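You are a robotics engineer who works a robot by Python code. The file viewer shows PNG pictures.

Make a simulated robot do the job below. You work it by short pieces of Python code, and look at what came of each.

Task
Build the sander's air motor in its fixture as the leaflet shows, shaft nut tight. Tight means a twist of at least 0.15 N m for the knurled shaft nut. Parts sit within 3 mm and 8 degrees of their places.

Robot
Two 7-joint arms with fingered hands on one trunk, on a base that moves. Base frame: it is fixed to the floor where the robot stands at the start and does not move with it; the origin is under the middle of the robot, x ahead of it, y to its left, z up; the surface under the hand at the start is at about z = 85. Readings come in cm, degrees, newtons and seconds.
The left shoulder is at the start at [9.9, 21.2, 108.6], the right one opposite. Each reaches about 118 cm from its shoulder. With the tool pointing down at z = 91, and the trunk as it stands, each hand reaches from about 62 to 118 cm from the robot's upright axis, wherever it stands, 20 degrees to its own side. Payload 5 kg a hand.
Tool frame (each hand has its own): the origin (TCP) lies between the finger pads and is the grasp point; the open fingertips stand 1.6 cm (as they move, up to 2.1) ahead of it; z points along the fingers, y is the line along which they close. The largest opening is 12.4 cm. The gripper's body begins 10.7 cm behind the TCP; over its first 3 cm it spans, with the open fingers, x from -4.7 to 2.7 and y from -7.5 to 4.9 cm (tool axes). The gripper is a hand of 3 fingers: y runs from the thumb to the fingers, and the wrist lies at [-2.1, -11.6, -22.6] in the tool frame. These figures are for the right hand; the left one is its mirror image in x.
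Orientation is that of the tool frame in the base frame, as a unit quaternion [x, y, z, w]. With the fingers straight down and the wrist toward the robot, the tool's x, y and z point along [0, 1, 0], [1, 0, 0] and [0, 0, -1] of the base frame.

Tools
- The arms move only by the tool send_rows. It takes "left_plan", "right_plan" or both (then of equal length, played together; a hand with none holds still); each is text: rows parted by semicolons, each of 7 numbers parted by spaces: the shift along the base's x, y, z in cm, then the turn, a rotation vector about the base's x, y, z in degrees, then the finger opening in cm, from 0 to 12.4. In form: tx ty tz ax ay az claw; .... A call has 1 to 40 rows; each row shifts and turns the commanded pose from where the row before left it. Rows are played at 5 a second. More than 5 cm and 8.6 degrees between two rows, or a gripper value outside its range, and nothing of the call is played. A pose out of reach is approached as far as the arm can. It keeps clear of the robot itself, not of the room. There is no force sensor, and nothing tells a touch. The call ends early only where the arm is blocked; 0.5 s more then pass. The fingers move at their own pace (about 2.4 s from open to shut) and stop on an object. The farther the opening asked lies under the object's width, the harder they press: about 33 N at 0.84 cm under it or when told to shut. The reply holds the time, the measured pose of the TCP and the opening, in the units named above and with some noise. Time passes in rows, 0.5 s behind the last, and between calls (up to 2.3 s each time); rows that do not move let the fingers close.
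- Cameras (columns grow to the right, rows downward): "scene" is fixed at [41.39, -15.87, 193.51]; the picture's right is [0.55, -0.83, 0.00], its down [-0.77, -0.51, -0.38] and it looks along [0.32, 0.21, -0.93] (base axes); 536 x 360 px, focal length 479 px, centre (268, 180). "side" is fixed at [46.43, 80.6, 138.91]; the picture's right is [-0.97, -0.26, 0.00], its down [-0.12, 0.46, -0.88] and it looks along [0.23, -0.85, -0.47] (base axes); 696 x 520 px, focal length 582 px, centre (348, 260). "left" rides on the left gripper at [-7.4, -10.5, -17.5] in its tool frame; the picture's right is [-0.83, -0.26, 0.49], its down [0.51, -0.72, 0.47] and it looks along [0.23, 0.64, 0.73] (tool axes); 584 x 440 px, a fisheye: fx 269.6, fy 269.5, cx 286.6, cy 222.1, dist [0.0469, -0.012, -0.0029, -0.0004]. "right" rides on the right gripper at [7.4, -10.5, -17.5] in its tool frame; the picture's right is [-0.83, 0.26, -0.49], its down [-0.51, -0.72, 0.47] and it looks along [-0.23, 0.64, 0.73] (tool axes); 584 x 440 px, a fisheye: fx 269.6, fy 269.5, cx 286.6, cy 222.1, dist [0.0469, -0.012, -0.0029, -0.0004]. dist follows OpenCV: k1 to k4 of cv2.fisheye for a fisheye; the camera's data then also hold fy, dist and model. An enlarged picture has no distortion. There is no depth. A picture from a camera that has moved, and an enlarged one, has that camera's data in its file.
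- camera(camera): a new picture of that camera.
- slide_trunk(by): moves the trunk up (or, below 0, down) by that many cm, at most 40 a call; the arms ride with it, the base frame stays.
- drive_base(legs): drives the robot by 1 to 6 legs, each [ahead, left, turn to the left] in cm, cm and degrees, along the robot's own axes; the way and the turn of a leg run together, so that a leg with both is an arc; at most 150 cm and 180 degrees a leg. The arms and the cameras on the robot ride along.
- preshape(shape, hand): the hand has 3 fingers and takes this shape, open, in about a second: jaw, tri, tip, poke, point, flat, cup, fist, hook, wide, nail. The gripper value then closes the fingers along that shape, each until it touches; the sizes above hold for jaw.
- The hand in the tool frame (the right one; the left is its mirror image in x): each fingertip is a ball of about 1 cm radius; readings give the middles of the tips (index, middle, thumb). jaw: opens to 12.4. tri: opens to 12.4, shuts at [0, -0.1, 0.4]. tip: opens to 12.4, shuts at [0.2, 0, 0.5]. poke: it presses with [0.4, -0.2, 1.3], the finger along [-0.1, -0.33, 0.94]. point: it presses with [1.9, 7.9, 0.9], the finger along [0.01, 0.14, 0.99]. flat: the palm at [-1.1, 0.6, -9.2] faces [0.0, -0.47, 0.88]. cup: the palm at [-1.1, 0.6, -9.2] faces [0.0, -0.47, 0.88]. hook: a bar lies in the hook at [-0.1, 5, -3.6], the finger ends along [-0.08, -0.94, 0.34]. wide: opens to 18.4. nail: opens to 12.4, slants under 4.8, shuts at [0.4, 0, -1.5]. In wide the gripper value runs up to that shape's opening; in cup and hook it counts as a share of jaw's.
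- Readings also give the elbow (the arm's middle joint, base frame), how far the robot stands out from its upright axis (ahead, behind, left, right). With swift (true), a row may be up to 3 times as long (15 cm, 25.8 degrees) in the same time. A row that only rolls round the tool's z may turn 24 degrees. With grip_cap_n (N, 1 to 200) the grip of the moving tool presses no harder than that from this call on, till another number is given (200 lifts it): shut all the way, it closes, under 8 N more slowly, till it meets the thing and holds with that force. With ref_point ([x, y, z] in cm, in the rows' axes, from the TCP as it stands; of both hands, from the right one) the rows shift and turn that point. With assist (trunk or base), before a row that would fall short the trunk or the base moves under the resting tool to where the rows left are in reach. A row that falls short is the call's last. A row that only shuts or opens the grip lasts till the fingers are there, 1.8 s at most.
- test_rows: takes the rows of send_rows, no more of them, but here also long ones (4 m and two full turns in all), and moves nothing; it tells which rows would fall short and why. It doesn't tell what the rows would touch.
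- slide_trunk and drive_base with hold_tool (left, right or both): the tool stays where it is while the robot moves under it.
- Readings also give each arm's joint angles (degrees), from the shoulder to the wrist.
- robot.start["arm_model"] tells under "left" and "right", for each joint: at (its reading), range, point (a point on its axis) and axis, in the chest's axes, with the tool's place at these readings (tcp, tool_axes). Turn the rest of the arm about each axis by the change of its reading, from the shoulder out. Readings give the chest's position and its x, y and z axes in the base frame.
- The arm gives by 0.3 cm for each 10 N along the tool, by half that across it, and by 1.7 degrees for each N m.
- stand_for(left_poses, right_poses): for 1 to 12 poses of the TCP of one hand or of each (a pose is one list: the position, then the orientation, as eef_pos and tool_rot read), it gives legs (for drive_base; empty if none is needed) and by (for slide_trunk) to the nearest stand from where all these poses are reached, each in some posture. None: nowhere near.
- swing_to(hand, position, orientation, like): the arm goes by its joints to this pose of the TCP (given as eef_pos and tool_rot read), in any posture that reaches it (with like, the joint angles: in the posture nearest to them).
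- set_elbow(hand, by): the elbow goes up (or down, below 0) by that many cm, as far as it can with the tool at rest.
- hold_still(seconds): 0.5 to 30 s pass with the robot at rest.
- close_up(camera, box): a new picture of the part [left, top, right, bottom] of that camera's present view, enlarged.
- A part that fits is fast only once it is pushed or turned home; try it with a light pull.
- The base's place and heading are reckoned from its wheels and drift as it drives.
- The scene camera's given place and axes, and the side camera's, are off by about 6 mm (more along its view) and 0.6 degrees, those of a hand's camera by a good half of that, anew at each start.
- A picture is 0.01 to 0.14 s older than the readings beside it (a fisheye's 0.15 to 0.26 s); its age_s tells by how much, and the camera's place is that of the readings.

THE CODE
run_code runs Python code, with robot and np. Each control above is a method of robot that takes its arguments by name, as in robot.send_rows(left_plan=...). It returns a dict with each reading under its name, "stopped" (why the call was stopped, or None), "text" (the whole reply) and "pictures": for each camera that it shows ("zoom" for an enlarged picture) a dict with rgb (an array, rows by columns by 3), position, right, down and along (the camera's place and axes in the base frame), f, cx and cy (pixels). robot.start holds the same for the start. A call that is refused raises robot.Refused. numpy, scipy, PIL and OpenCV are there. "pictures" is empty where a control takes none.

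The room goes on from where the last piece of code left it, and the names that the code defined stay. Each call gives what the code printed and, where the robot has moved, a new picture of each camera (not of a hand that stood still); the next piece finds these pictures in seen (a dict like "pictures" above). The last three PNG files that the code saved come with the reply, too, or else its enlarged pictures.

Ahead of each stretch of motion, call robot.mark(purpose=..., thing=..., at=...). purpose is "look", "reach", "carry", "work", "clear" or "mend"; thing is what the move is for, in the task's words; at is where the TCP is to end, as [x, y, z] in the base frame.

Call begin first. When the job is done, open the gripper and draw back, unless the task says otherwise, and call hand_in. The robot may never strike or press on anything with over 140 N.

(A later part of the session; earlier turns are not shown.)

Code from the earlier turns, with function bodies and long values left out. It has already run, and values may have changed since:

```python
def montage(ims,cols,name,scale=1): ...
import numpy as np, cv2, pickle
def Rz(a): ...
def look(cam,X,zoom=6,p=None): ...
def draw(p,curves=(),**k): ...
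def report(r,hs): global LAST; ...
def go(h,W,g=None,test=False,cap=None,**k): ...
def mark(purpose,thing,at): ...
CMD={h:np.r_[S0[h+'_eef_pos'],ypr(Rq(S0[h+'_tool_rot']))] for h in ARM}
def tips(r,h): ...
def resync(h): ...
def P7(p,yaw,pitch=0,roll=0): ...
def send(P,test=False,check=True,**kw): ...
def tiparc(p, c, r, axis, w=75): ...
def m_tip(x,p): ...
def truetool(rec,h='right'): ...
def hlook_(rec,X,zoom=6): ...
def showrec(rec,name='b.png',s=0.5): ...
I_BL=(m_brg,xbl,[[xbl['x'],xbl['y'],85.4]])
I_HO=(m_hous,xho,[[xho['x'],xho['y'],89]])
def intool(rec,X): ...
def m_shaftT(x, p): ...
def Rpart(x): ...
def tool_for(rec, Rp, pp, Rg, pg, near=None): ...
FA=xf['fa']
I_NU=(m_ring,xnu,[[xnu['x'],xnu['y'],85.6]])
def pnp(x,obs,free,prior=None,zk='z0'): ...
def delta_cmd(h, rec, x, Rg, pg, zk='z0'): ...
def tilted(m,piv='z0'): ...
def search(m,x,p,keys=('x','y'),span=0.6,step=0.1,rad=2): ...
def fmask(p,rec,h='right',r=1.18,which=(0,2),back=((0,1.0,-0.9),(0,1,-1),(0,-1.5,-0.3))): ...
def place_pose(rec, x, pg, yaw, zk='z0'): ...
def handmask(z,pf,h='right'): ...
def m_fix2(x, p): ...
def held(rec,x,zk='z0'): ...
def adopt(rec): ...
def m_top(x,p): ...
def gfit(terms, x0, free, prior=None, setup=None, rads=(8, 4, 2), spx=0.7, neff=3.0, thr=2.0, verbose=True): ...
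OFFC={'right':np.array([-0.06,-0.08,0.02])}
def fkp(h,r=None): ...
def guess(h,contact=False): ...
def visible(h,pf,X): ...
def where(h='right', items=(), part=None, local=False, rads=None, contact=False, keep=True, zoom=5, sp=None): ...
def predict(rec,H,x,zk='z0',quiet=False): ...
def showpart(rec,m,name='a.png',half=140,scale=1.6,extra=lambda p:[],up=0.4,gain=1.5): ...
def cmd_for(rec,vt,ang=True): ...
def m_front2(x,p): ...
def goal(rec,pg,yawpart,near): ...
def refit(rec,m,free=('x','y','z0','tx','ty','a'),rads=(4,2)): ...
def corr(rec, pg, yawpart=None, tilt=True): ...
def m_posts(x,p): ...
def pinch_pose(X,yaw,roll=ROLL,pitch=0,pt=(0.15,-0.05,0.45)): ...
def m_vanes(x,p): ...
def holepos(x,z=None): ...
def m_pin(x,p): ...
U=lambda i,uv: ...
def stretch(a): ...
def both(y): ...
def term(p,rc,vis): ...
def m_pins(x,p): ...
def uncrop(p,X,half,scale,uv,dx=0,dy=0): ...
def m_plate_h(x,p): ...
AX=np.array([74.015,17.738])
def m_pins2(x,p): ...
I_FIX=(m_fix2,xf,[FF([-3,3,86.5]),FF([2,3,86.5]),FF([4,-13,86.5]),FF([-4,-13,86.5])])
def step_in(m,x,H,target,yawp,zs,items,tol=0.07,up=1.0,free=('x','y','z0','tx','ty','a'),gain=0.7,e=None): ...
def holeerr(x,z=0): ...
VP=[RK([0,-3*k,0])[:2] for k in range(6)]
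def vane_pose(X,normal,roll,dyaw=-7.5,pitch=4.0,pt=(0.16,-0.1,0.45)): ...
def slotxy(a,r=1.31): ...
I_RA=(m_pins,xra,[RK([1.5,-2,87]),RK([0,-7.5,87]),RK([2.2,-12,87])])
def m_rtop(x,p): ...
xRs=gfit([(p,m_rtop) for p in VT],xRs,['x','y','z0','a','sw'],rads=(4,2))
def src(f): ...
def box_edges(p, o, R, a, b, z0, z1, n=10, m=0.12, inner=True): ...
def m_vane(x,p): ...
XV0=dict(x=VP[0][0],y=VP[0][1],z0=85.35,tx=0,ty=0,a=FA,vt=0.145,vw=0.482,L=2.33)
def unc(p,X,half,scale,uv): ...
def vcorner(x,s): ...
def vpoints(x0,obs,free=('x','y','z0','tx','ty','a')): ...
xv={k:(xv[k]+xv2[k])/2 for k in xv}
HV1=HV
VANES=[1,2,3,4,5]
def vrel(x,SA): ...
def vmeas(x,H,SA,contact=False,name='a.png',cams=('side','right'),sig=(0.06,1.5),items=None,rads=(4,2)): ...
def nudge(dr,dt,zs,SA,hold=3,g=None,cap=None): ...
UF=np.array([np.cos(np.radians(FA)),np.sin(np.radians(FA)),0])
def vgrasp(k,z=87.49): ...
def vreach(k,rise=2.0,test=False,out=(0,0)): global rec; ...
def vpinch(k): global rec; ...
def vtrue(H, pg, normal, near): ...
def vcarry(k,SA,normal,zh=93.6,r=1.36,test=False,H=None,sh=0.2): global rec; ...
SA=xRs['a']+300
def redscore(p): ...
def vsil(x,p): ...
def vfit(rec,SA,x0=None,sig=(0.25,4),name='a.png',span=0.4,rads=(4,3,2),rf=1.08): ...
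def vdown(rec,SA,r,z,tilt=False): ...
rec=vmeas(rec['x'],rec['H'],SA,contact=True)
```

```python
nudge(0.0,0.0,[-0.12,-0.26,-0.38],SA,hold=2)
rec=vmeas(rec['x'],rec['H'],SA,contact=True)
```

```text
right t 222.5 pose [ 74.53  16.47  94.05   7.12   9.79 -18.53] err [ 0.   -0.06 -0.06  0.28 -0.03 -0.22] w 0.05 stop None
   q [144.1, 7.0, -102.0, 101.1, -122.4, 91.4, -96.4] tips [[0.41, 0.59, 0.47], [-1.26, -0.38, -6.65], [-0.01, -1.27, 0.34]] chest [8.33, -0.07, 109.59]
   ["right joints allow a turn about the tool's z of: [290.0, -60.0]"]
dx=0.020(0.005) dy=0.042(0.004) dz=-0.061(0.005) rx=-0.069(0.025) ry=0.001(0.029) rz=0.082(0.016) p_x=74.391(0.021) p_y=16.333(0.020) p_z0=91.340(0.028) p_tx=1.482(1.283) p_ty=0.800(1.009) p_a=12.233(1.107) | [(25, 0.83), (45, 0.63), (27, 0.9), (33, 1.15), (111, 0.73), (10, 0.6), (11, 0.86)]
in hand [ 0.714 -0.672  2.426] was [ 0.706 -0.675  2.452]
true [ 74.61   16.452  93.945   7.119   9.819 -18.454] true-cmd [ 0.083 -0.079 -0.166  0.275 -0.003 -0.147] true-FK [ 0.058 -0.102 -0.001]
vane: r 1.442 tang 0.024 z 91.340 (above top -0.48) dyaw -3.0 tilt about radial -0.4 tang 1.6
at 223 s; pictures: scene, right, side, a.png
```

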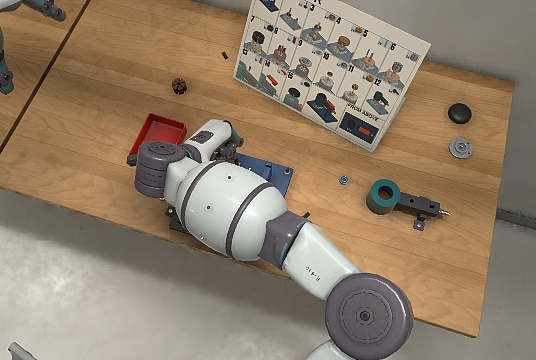

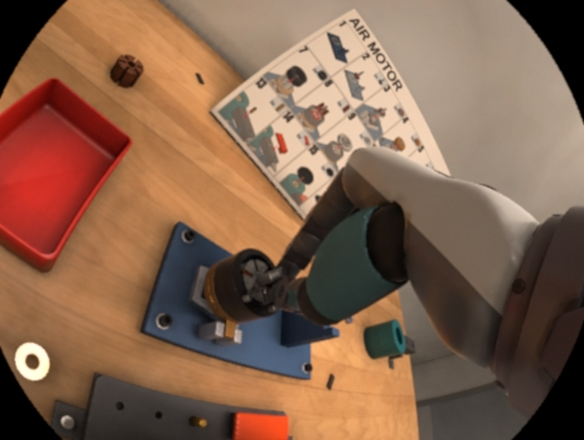

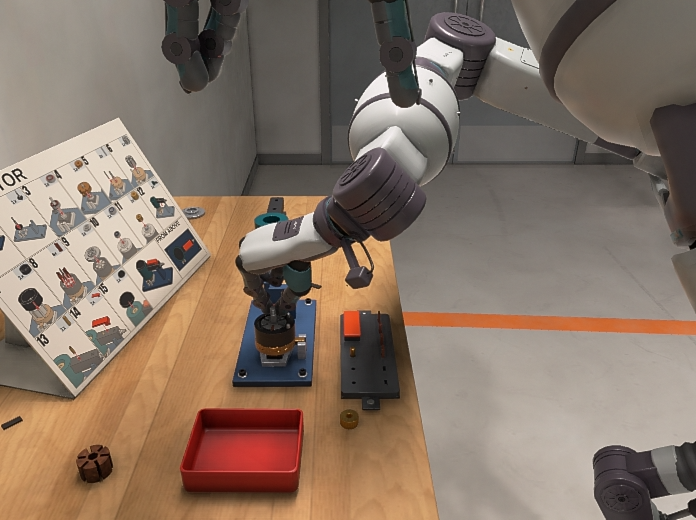

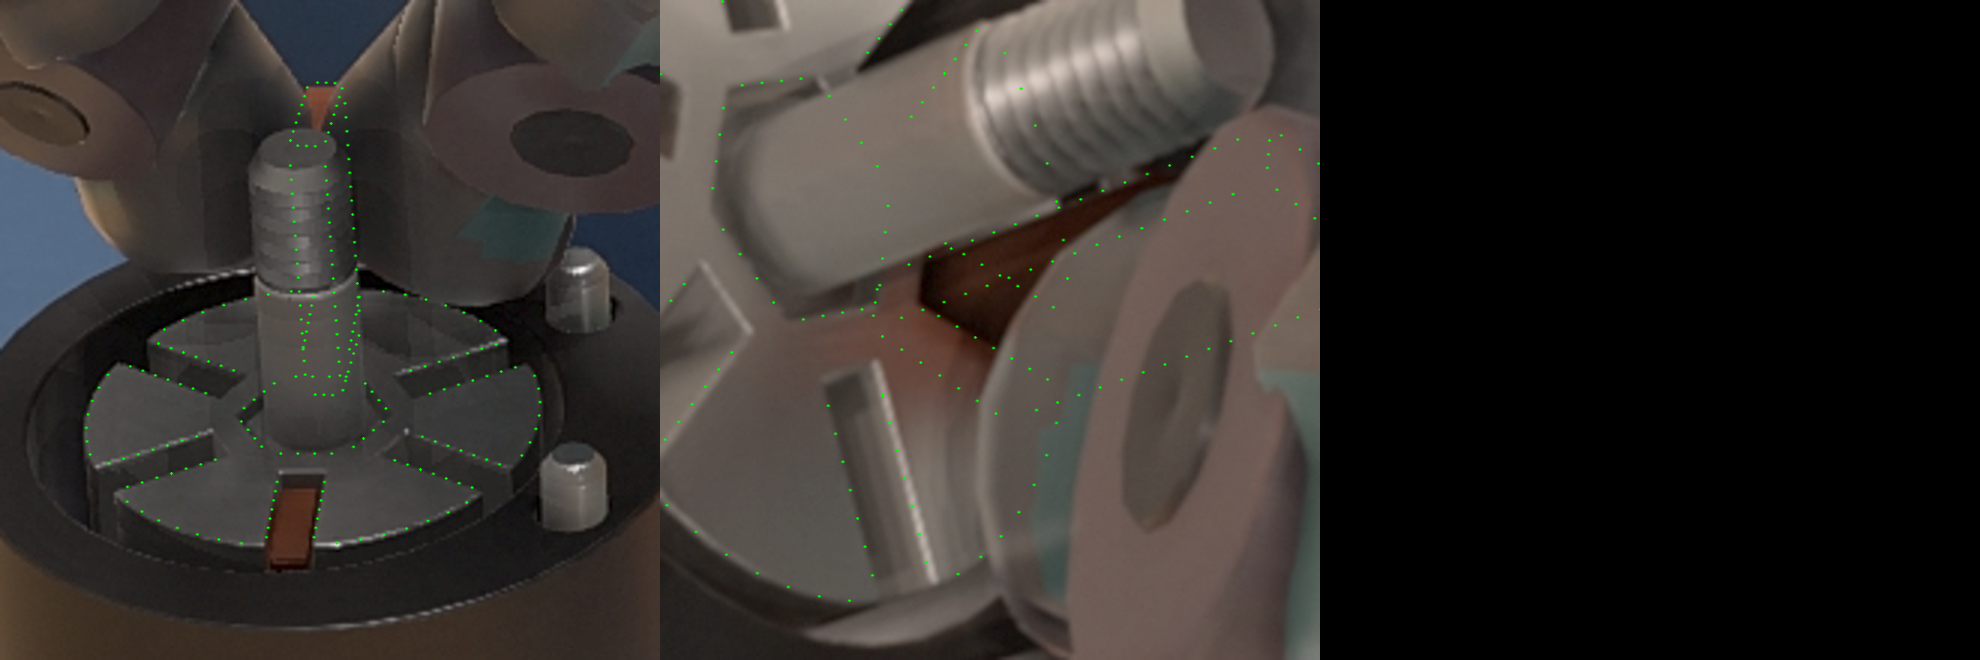

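```python
def vrelease(SA):
    mark('clear','vane',CMD['right'][:3]+[0,0,2]); c0=CMD['right'].copy()
    Q=np.array([c0+[0,0,z,0,0,0] for z in [0,0,0.08,0.2]])
    send({'right':(Q,np.full(len(Q),1.1))})
    X=np.r_[slotxy(SA),91.8]; pa=look('side',X,6); pb=look('right',X,6); pc=look('scene',X,6)
    montage([draw(pa,[],X=X,half=130,scale=2.3,gain=1.4),draw(pb,[],gain=1.4),draw(pc,[],X=X,half=90,scale=3.2,gain=1.4)],3,'a.png')
vrelease(SA)
```

```text
right t 224.4 pose [ 74.49  16.8   94.01   7.12   9.79 -18.53] err [-0.04  0.27 -0.3   0.28 -0.03 -0.22] w 1.35 stop None
   q [144.2, 6.9, -101.9, 101.0, -122.3, 91.4, -96.4] tips [[0.25, 1.38, 0.47], [-1.32, -0.41, -6.43], [0.01, -1.81, 0.32]] chest [8.33, -0.06, 109.59]
   ["right joints allow a turn about the tool's z of: [290.0, -60.0]"]
at 225 s; pictures: scene, right, side
```

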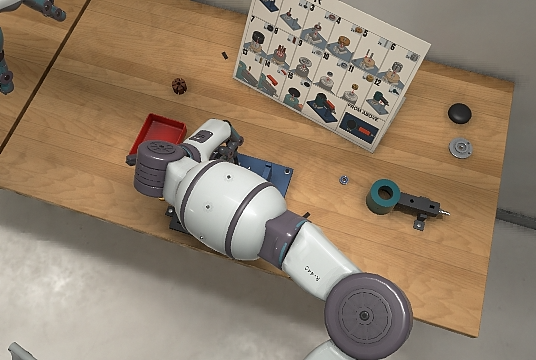

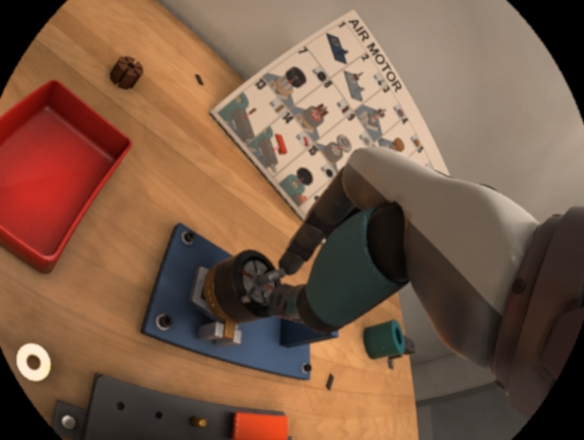

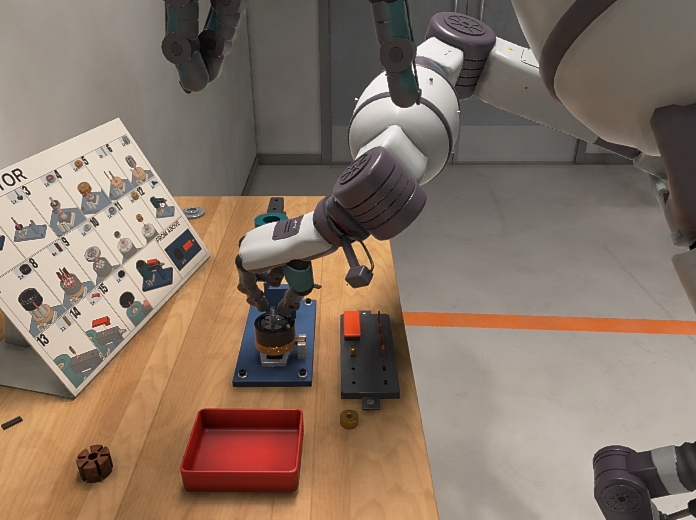

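View /workdir/runs/start0/a.png

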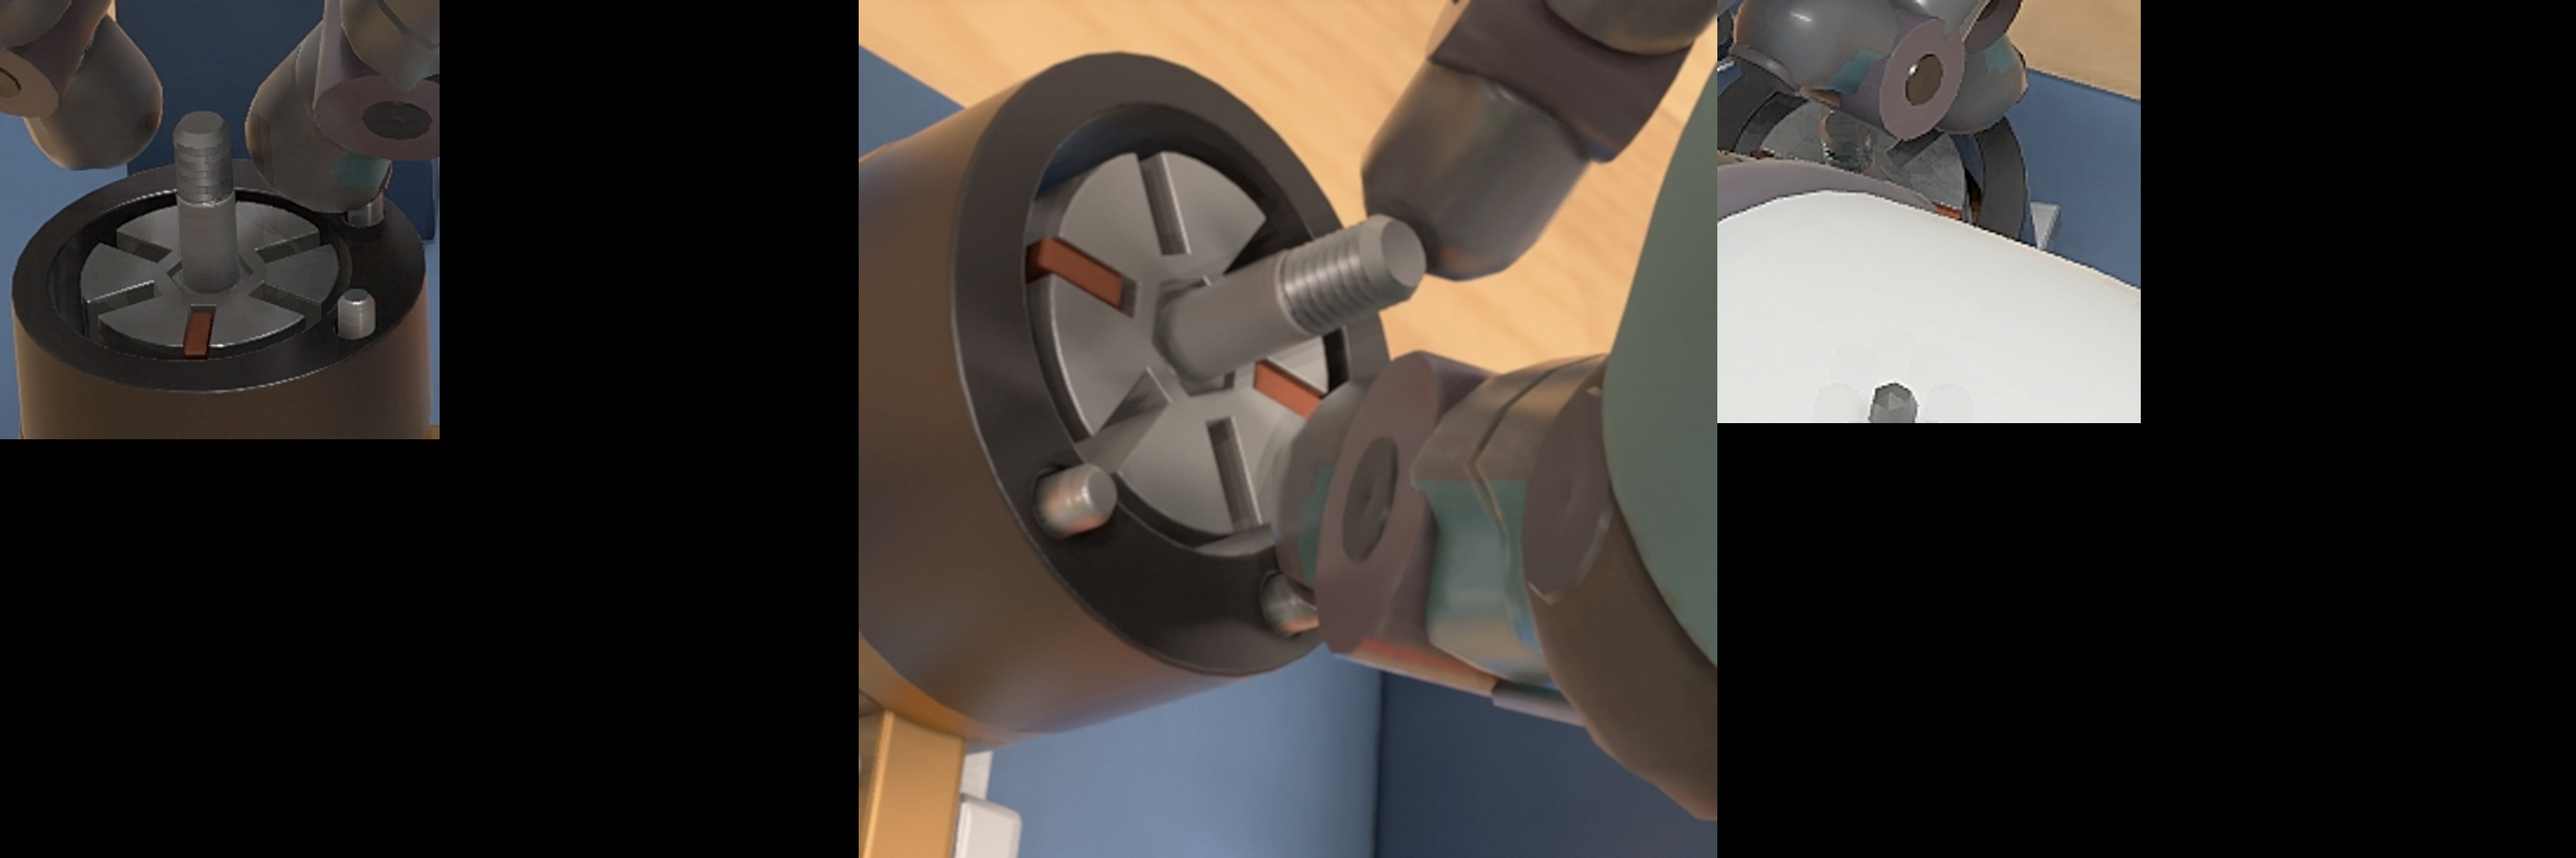

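```python
def vpinch(k):
    global rec
    c=cmd_for(rec,vgrasp(k,87.52)); c0=CMD['right'].copy(); c[3:]=c0[3:]; c[:2]=c0[:2]+0.5*(c-c0)[:2]
    Q=np.array([c0+(c-c0)*s for s in (0.6,1,1,1,1,1,1)])
    send({'right':(Q,np.array([1.2,0,0,0,0,0,0]))},grip_cap_n=4)
    rec=where('right',[I_RA,I_NU,I_FIX],local=True,sp=0.08,rads=(8,4,2),contact=True)
    T=np.array(LAST['right_fingertips'])[[0,2]]@rec['RT'].T+rec['p']; print((T-np.r_[VP[k],0])@Rz(FA))
    X=[*VP[k],87.3]; pa=look('side',X,6); pb=hlook_(rec,X); xk=dict(XV0,x=VP[k][0],y=VP[k][1],lo=1.0)
    montage([draw(p,m_vane(xk,p),X=X,half=130,scale=2,gain=1.4) for p in (pa,pb)],2,'a.png')
def vrelease(SA):
    mark('clear','vane',CMD['right'][:3]+[0,0,2]); c0=CMD['right'].copy()
    Q=np.array([c0+[0,0,z,0,0,0] for z in [0,0,0.08,0.2]])
    send({'right':(Q,np.full(len(Q),1.1))})
    X=np.r_[slotxy(SA),91.8]; pa=look('side',X,6); pb=look('right',X,6); pc=look('scene',X,6)
    montage([draw(pa,[],X=X,half=130,scale=2.2,gain=1.4),draw(pb,[],gain=1.4,scale=1),draw(pc,[],X=X,half=90,scale=3.2,gain=1.4)],3,'a.png')
HV2=rec['H']
vreach(2,out=(0.05,-0.3),rise=2.2)
```

```text
right t 228.1 pose [ 59.    13.87  88.31   8.56   4.04 -22.14] err [ 0.12  0.01 -0.09  0.25  0.04 -0.14] w 1.49 stop None
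   q [142.8, 5.9, -102.4, 119.1, -116.6, 101.8, -83.7] tips [[0.3, 1.59, 0.49], [-1.34, -0.56, -5.66], [0.05, -1.71, 0.28]] chest [8.33, -0.07, 109.59]
   ["right joints allow a turn about the tool's z of: [280.0, -70.0]"]
dx=0.038(0.014) dy=-0.067(0.006) dz=-0.015(0.014) rx=-0.012(0.035) ry=-0.006(0.030) rz=-0.020(0.027) | [(3, 0.55), (69, 0.44), (71, 0.36), (71, 0.33)]
true [ 58.948  13.754  88.212   8.548   4.021 -22.319] true-cmd [ 0.064 -0.104 -0.191  0.234  0.021 -0.319] true-FK [ 0.058 -0.067  0.068]
[[ 1.767 -0.258 87.758]
 [-1.537  0.026 87.815]]
at 228 s; pictures: scene, right, side, a.png
```

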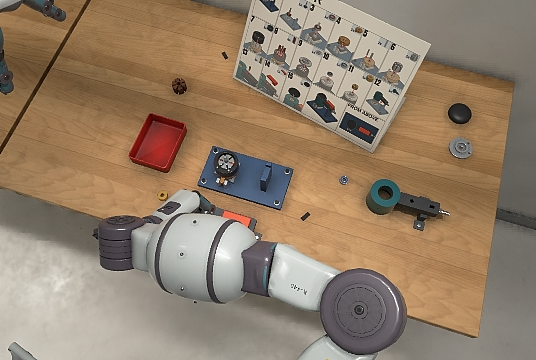

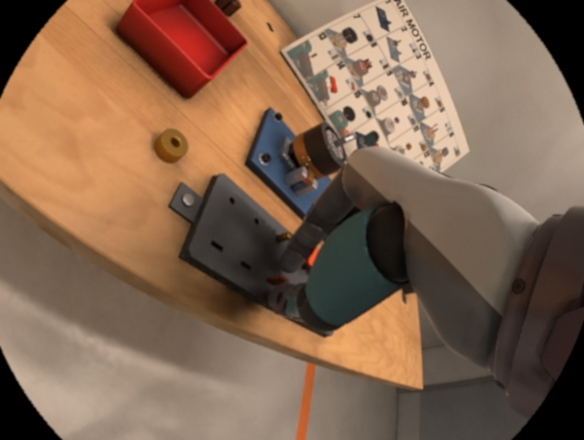

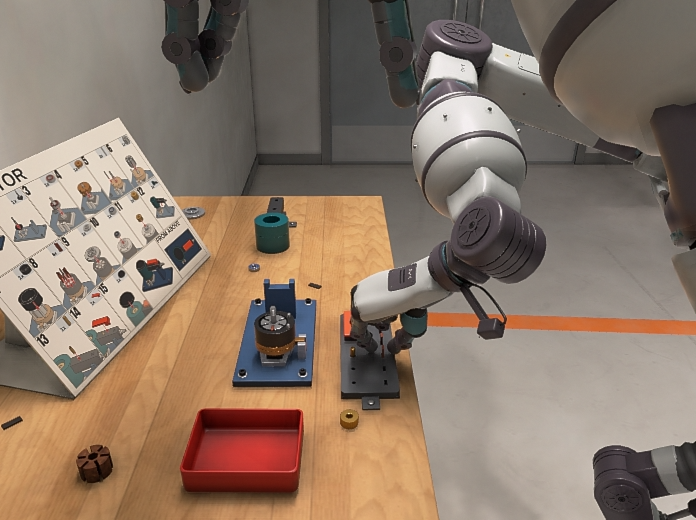

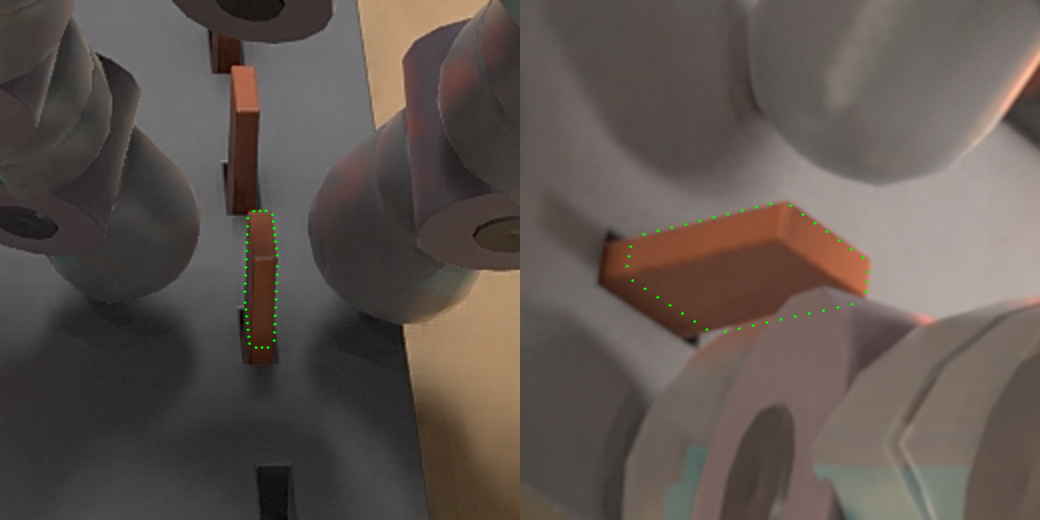

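```python
vpinch(2)
SA=xRs['a']+60
print(vcarry(2,SA,SA-90,zh=92.7,r=1.5,test=True))
```

```text
right t 230.2 pose [ 58.93  14.07  87.92   8.56   4.04 -22.14] err [ 0.08  0.14 -0.27  0.25  0.04 -0.14] w 0.01 stop None
   q [142.7, 5.8, -102.5, 119.0, -116.8, 101.8, -83.5] tips [[0.4, 0.91, 0.67], [-1.32, -0.41, -6.62], [-0.03, -1.01, 0.26]] chest [8.34, -0.07, 109.59]
   ["right joints allow a turn about the tool's z of: [280.0, -70.0]"]
dx=-0.096(0.016) dy=0.005(0.006) dz=-0.083(0.015) rx=0.021(0.036) ry=0.023(0.030) rz=-0.037(0.028) | [(1, 0.03), (70, 0.72), (68, 0.36), (70, 0.39)]
true [ 58.928  13.837  88.013   8.562   4.082 -22.354] true-cmd [ 0.076 -0.088 -0.181  0.249  0.082 -0.354] true-FK [-0.038 -0.063 -0.016]
[[ 1.116 -0.062 87.308]
 [-0.853 -0.046 87.713]]
28 rows: ok
True
at 230 s; pictures: scene, right, side, a.png
```

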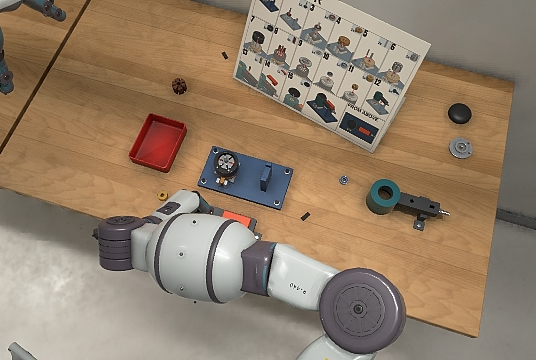

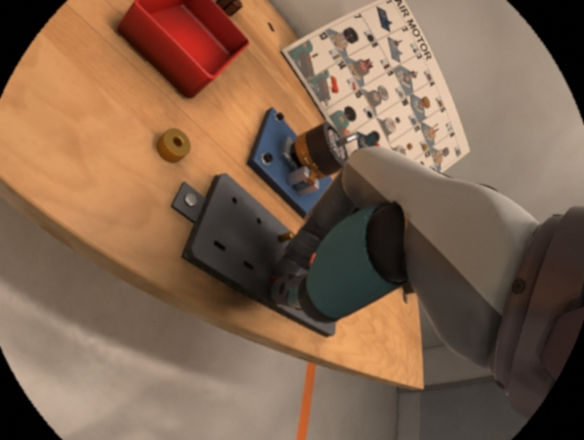

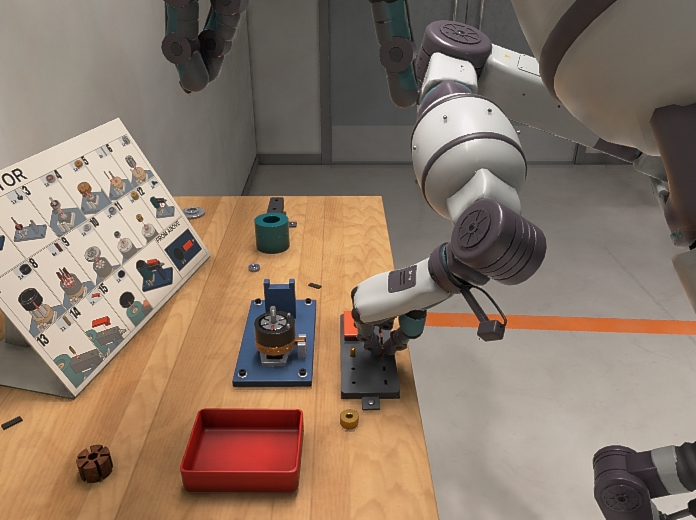

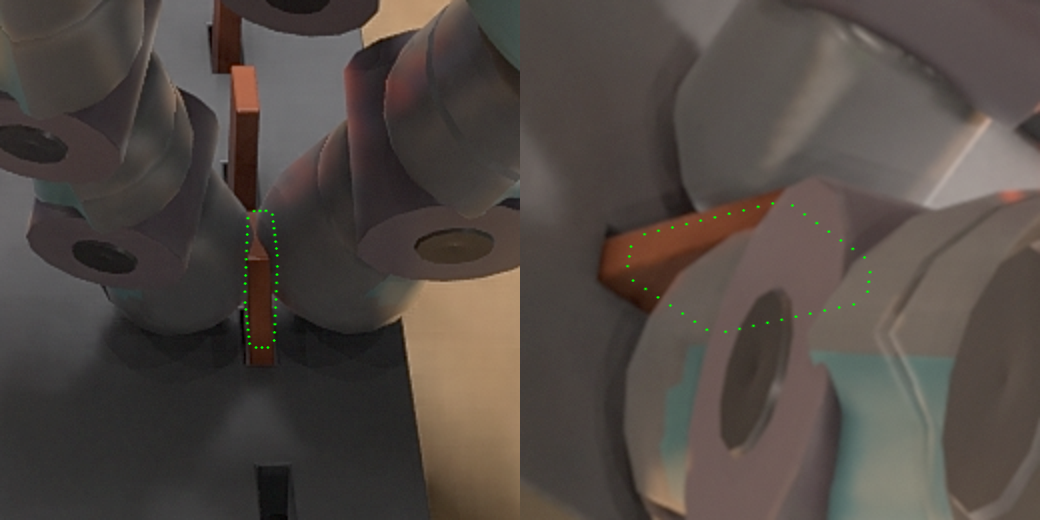

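```python
def vlift(k,SA,normal,sh=0.0,H=None):
    global rec
    c0=CMD['right'].copy(); H=H or HV1
    mark('carry','vane',vtrue(H,np.r_[slotxy(SA,1.4),91.35],normal,normal-8))
    Q=np.array([c0+np.r_[a*sh*UF+[0,0,z],0,0,0] for a,z in [(0.5,0.05),(0.9,0.2),(1,0.5),(1,1.0),(1,1.7),(1,2.5),(1,3.2),(1,3.6),(1,3.7),(1,3.7),(1,3.7)]])
    send({'right':(Q,np.zeros(len(Q)))},grip_cap_n=4)
    if k in VANES: VANES.remove(k)
    rec=where('right',[I_RA,I_NU,I_FIX],local=True,sp=0.08,rads=(8,4,2))
    xp=predict(rec,H,xv); X=np.array([xp['x'],xp['y'],xp['z0']+0.8]); rec['x']=xp; rec['X']=X
    rec['pv']=[look('side',X,6),hlook_(rec,X)]
    montage([draw(p,m_vane(xp,p),X=X,half=120,scale=3,gain=1.4) for p in rec['pv']],2,'a.png')
vlift(2,SA,SA-90)
```

```text
right t 232.5 pose [ 58.86  14.06  91.81   8.56   4.04 -22.14] err [ 0.01  0.13 -0.08  0.25  0.04 -0.14] w 0.01 stop None
   q [145.1, 6.5, -99.6, 118.7, -113.8, 102.7, -85.6] tips [[0.4, 0.91, 0.67], [-1.32, -0.41, -6.62], [-0.03, -1.01, 0.26]] chest [8.34, -0.07, 109.59]
   ["right joints allow a turn about the tool's z of: [280.0, -70.0]"]
dx=-0.005(0.010) dy=0.050(0.007) dz=0.096(0.012) rx=0.025(0.034) ry=-0.047(0.027) rz=-0.008(0.027) | [(20, 0.35), (20, 0.35), (66, 0.76), (67, 0.5), (69, 0.47)]
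true [ 58.903  13.911  91.828   8.554   4.    -22.308] true-cmd [ 0.051 -0.014 -0.066  0.24   0.    -0.308] true-FK [-0.031 -0.075  0.037]
held part at [58.611 13.661 89.24 ] tilt -4.61 5.11 yaw 16.33
at 233 s; pictures: scene, right, side, a.png
```

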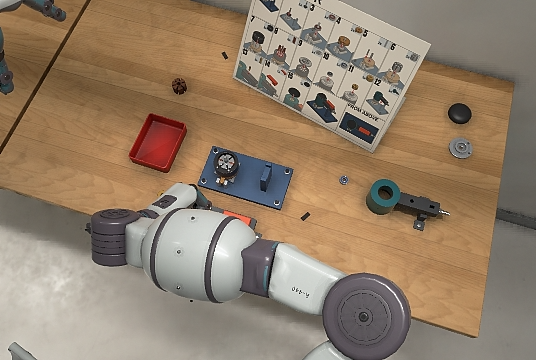

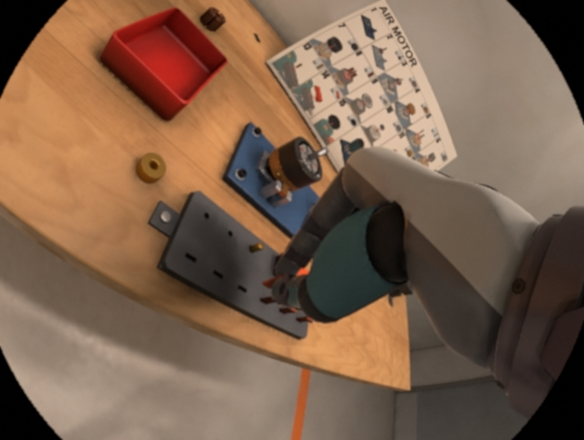

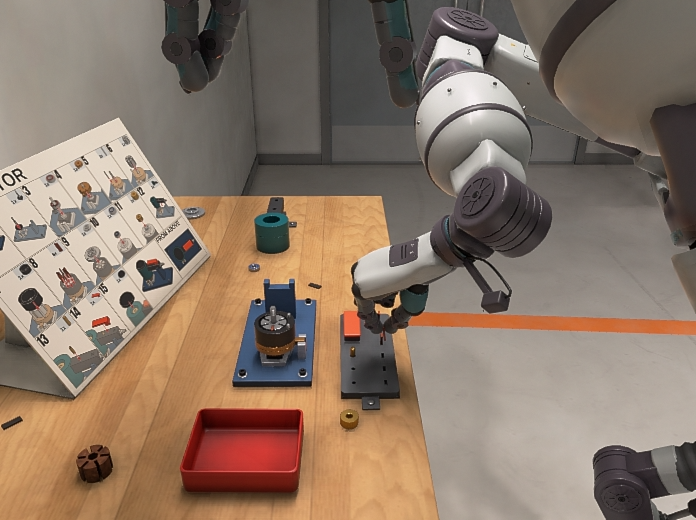

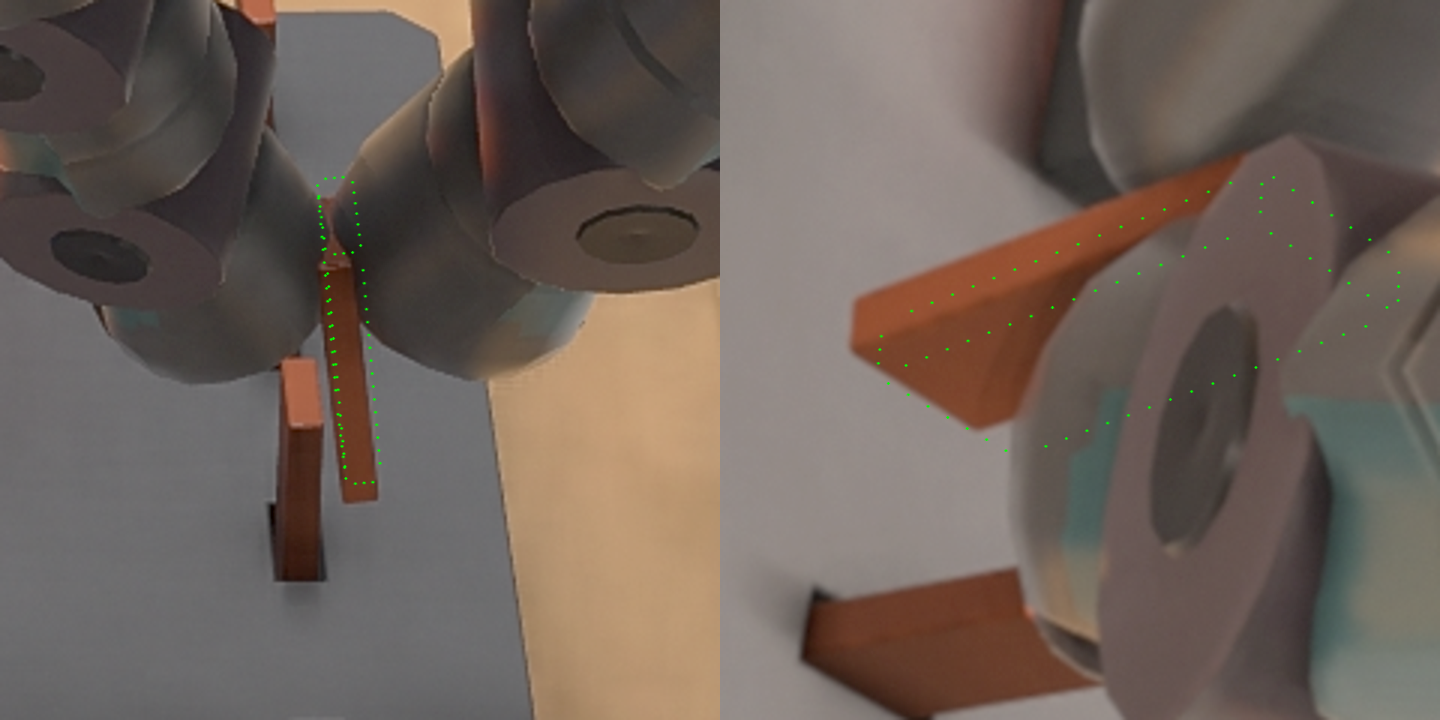

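```python
x3=vfit(rec,FA+90,name='b.png'); 
def vover(SA,normal,r,zh=92.35,test=False,off_=(-0.02,0.0,-0.1,0.2,-0.05,-0.15),zc=None):
    global rec
    H=rec['H']; x=rec['x']; pg=np.r_[slotxy(SA,r),zh]; vt=vtrue(H,pg,normal,normal-8); c=vt-np.array(off_); c0=CMD['right'].copy()
    zc=zc or 94.6; top=c[2]+zc-zh
    w1=c0+0.3*(c-c0); w1[2]=top+0.3; w2=c.copy(); w2[2]=top
    if test: return go('right',[w1,w2,c],g=0,v=2.2,w=6,rc=[5,1.3],test=True)
    go('right',[w1,w2,c],g=0,v=2.2,w=6,rc=[5,1.3],hold=5,cap=4)
    OFFC['right']=np.array(off_[:3])
    rec=where('right',[I_FIX,I_RA,I_NU,I_BL,I_HO,(m_rtop,xRs,[[*AX[:2],91.8]],1)],sp=0.12,rads=(12,6,3,2))
    xp=predict(rec,H,x); X=np.array([xp['x'],xp['y'],xp['z0']+0.3]); rec['x']=xp; rec['H']=H; vrel(xp,SA)
    rec['pv']=[look('side',X,6),hlook_(rec,X),look('scene',X,6)]
    montage([draw(p,m_vane(xp,p)+m_rtop(xRs,p),X=X,half=hf,scale=330/hf,gain=1.4) for p,hf in zip(rec['pv'],(110,130,80))],3,'a.png')
vover(SA,SA-90,1.5,test=True)
montage([draw(p,m_vane(x3,p),X=rec['X'],half=100,scale=3.5,gain=1.4) for p in rec['pv']],2,'a.png')
```

```text
search (np.float64(0.04999999999999988), np.float64(0.16000000000000003)) 4234
x=58.603(0.010) y=13.852(0.016) z0=89.197(0.011) tx=-2.735(0.955) ty=6.475(0.740) a=16.160(0.594) | [(42, 0.27), (32, 0.49)]
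in hand [ 0.975 -0.489  2.414]
vane: r 0.547 tang 15.855 z 89.197 (above top -2.62) dyaw 0.1 tilt about radial 7.0 tang 0.8
15 rows: ok
at 233 s; pictures: scene, side, a.png
```

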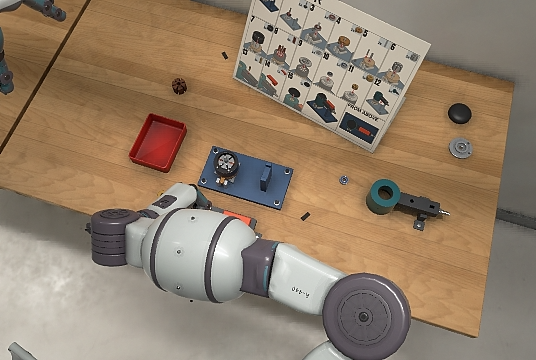

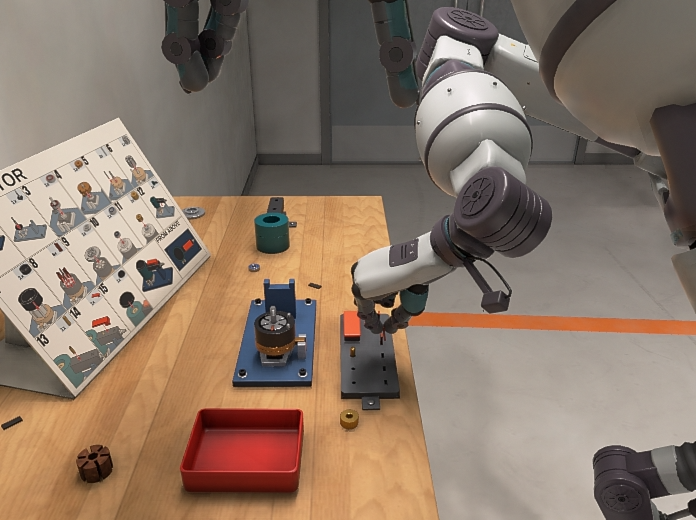

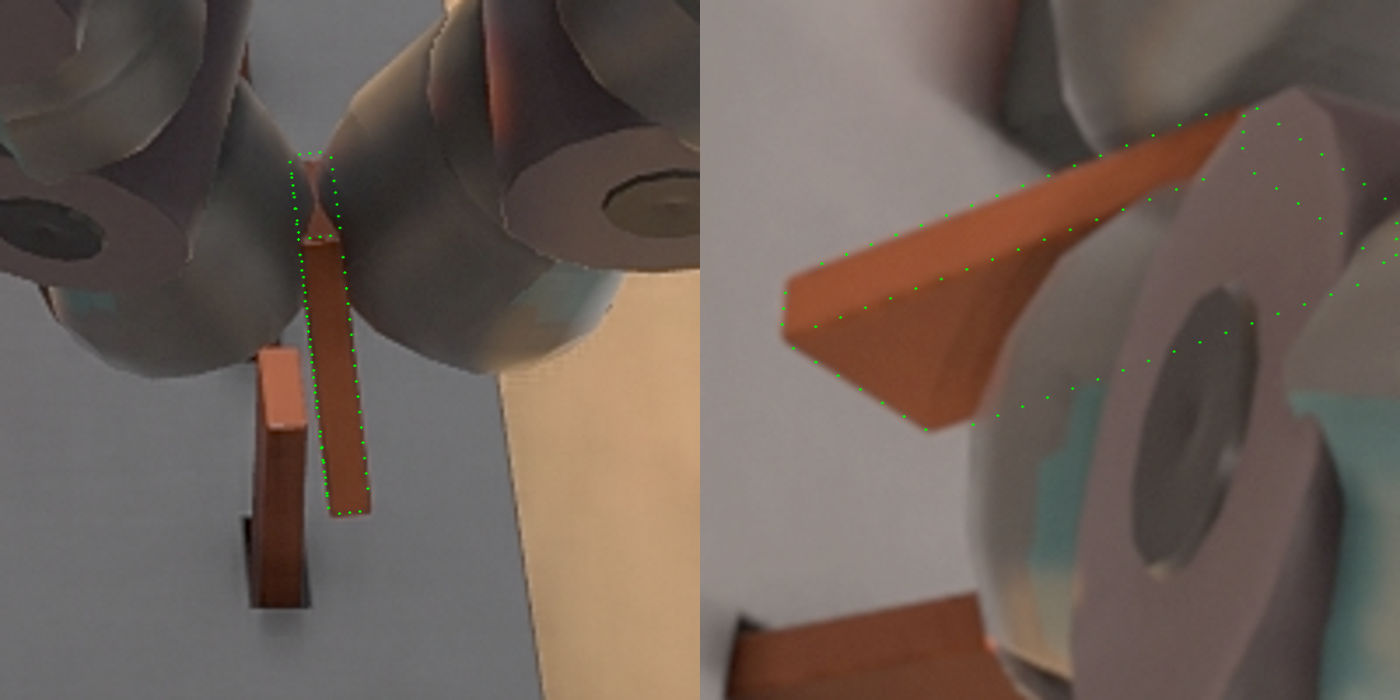

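```python
vover(SA,SA-90,1.5,zh=92.25,zc=95.2)
```

```text
right t 236.6 pose [ 75.1   18.79  94.74 -52.5   10.88 -20.41] err [ 0.09  0.04 -0.26  0.3   0.02 -0.02] w 0.01 stop None
   q [148.0, -16.6, -115.8, 62.3, -87.1, 115.0, -66.4] tips [[0.4, 0.91, 0.67], [-1.32, -0.41, -6.62], [-0.01, -1.03, 0.27]] chest [8.27, -0.03, 110.04]
   ["right joints allow a turn about the tool's z of: [10.0, -110.0]"]
dx=-0.000(0.004) dy=-0.144(0.006) dz=-0.038(0.006) rx=-0.043(0.014) ry=-0.019(0.014) rz=-0.002(0.012) | [(42, 0.35), (35, 0.84), (36, 0.3), (36, 0.11), (45, 0.25), (44, 0.27), (122, 0.26), (133, 0.39), (38, 0.57)]
true [ 75.049  18.591  94.787 -52.526  10.826 -20.37 ] true-cmd [ 0.04  -0.159 -0.211  0.274 -0.032  0.02 ] true-FK [-0.122 -0.197  0.107]
held part at [75.112 18.629 92.14 ] tilt 0.09 -0.14 yaw -44.66
vane: r 1.437 tang -0.156 z 92.140 (above top 0.32) dyaw 0.1 tilt about radial -0.0 tang -0.2
at 237 s; pictures: scene, right, side, a.png
```

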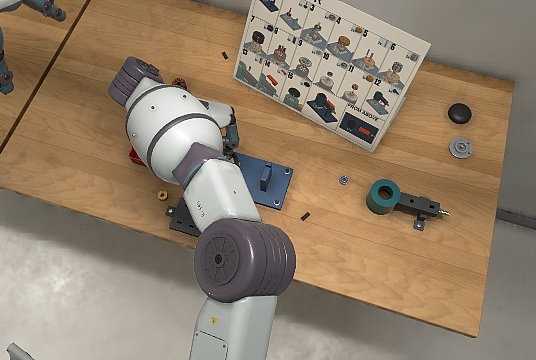

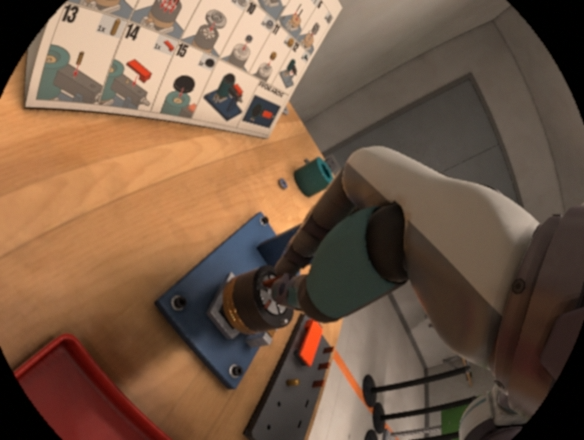

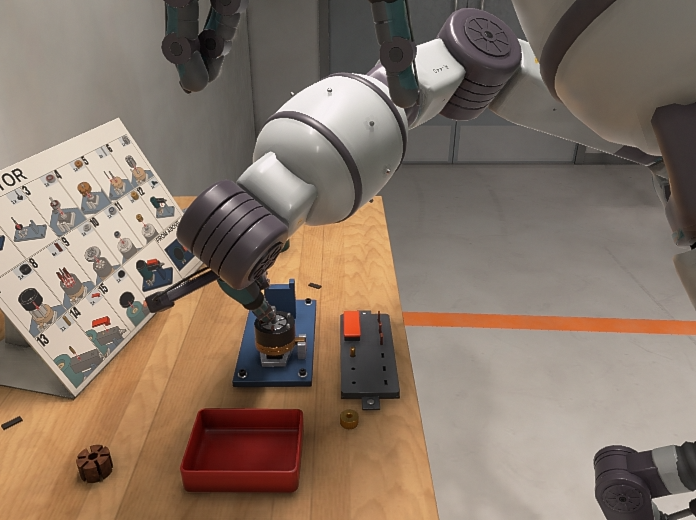

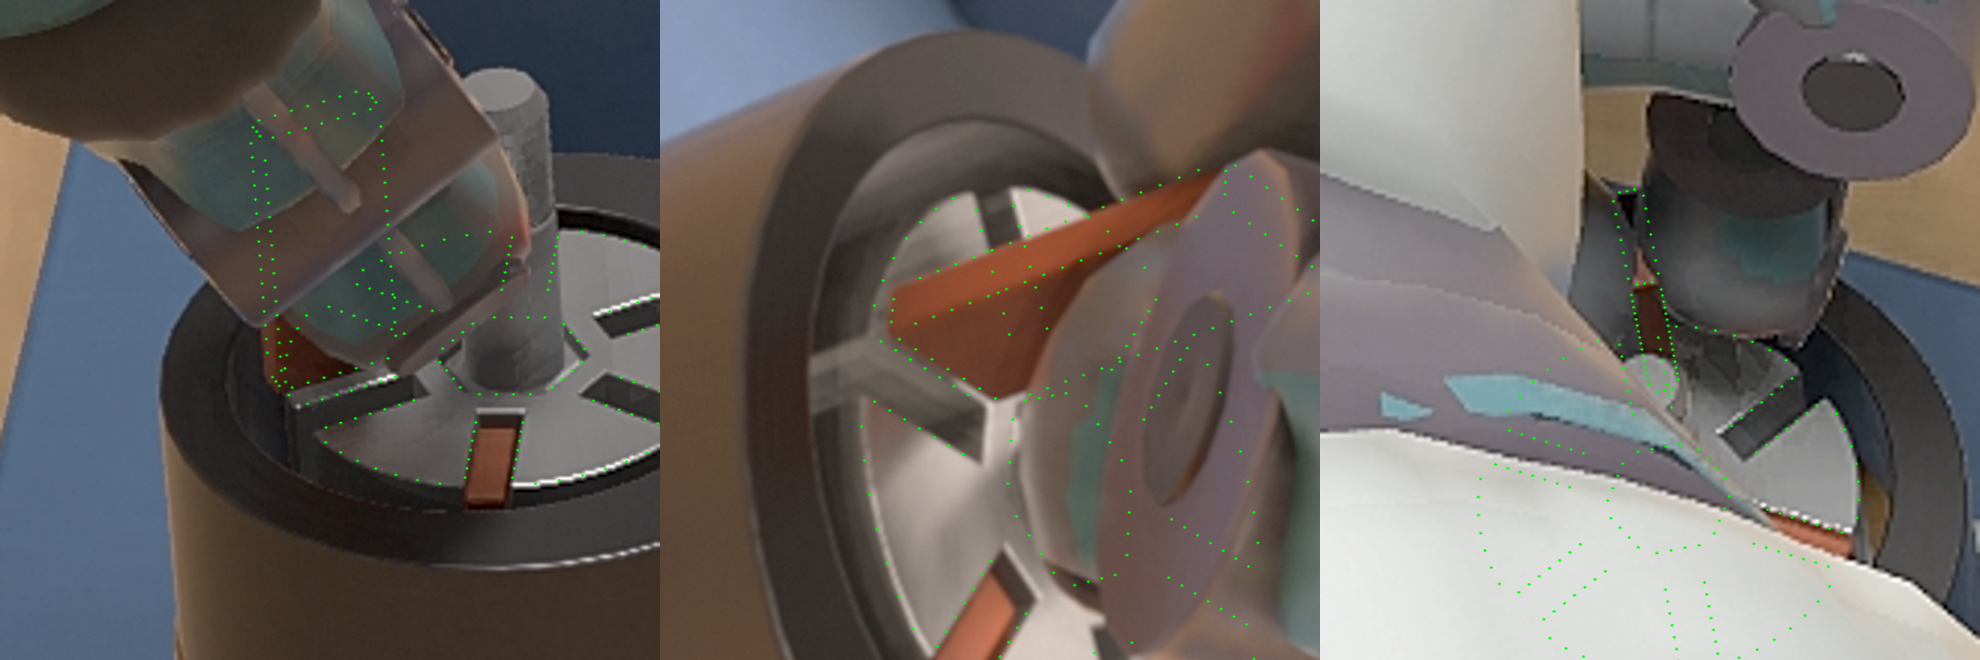

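```python
def vm2(SA,contact=False):
    global rec
    H=rec['H']; x=rec['x']
    rec=where('right',[I_FIX,I_RA,I_NU,(m_rtop,xRs,[[*AX[:2],91.8]],1)],local=True,sp=0.1,rads=(8,4,2),contact=contact)
    xp=predict(rec,H,x,quiet=True); X=np.array([xp['x'],xp['y'],xp['z0']+0.3]); rec['x']=xp; rec['H']=H; d=vrel(xp,SA)
    rec['pv']=[look('side',X,6),hlook_(rec,X),look('scene',X,6)]
    montage([draw(p,m_vane(xp,p)+m_rtop(xRs,p),X=X,half=hf,scale=330/hf,gain=1.4) for p,hf in zip(rec['pv'],(110,110,80))],3,'a.png'); return d
nudge(0.02,0.11,[-0.05,-0.15,-0.2],SA,hold=2)
d=vm2(SA)
```

```text
right t 237.7 pose [ 74.91  19.1   94.69 -52.5   10.88 -20.41] err [-0.03  0.26 -0.11  0.3   0.02 -0.02] w 0.01 stop None
   q [147.9, -16.8, -115.8, 62.3, -87.0, 115.1, -66.3] tips [[0.4, 0.91, 0.67], [-1.32, -0.41, -6.62], [-0.01, -1.03, 0.27]] chest [8.27, -0.03, 110.04]
   ["right joints allow a turn about the tool's z of: [10.0, -110.0]"]
dx=-0.000(0.005) dy=0.048(0.008) dz=0.047(0.008) rx=0.008(0.022) ry=0.036(0.018) rz=-0.013(0.018) | [(41, 0.49), (38, 0.58), (36, 0.08), (35, 0.16), (42, 0.28), (41, 0.28), (30, 0.72)]
true [ 74.928  18.763  94.65  -52.535  10.815 -20.347] true-cmd [-0.016 -0.078 -0.148  0.264 -0.043  0.042] true-FK [-0.038 -0.196  0.131]
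vane: r 1.476 tang 0.051 z 92.002 (above top 0.18) dyaw 0.1 tilt about radial -0.0 tang -0.2
at 238 s; pictures: scene, side, a.png
```

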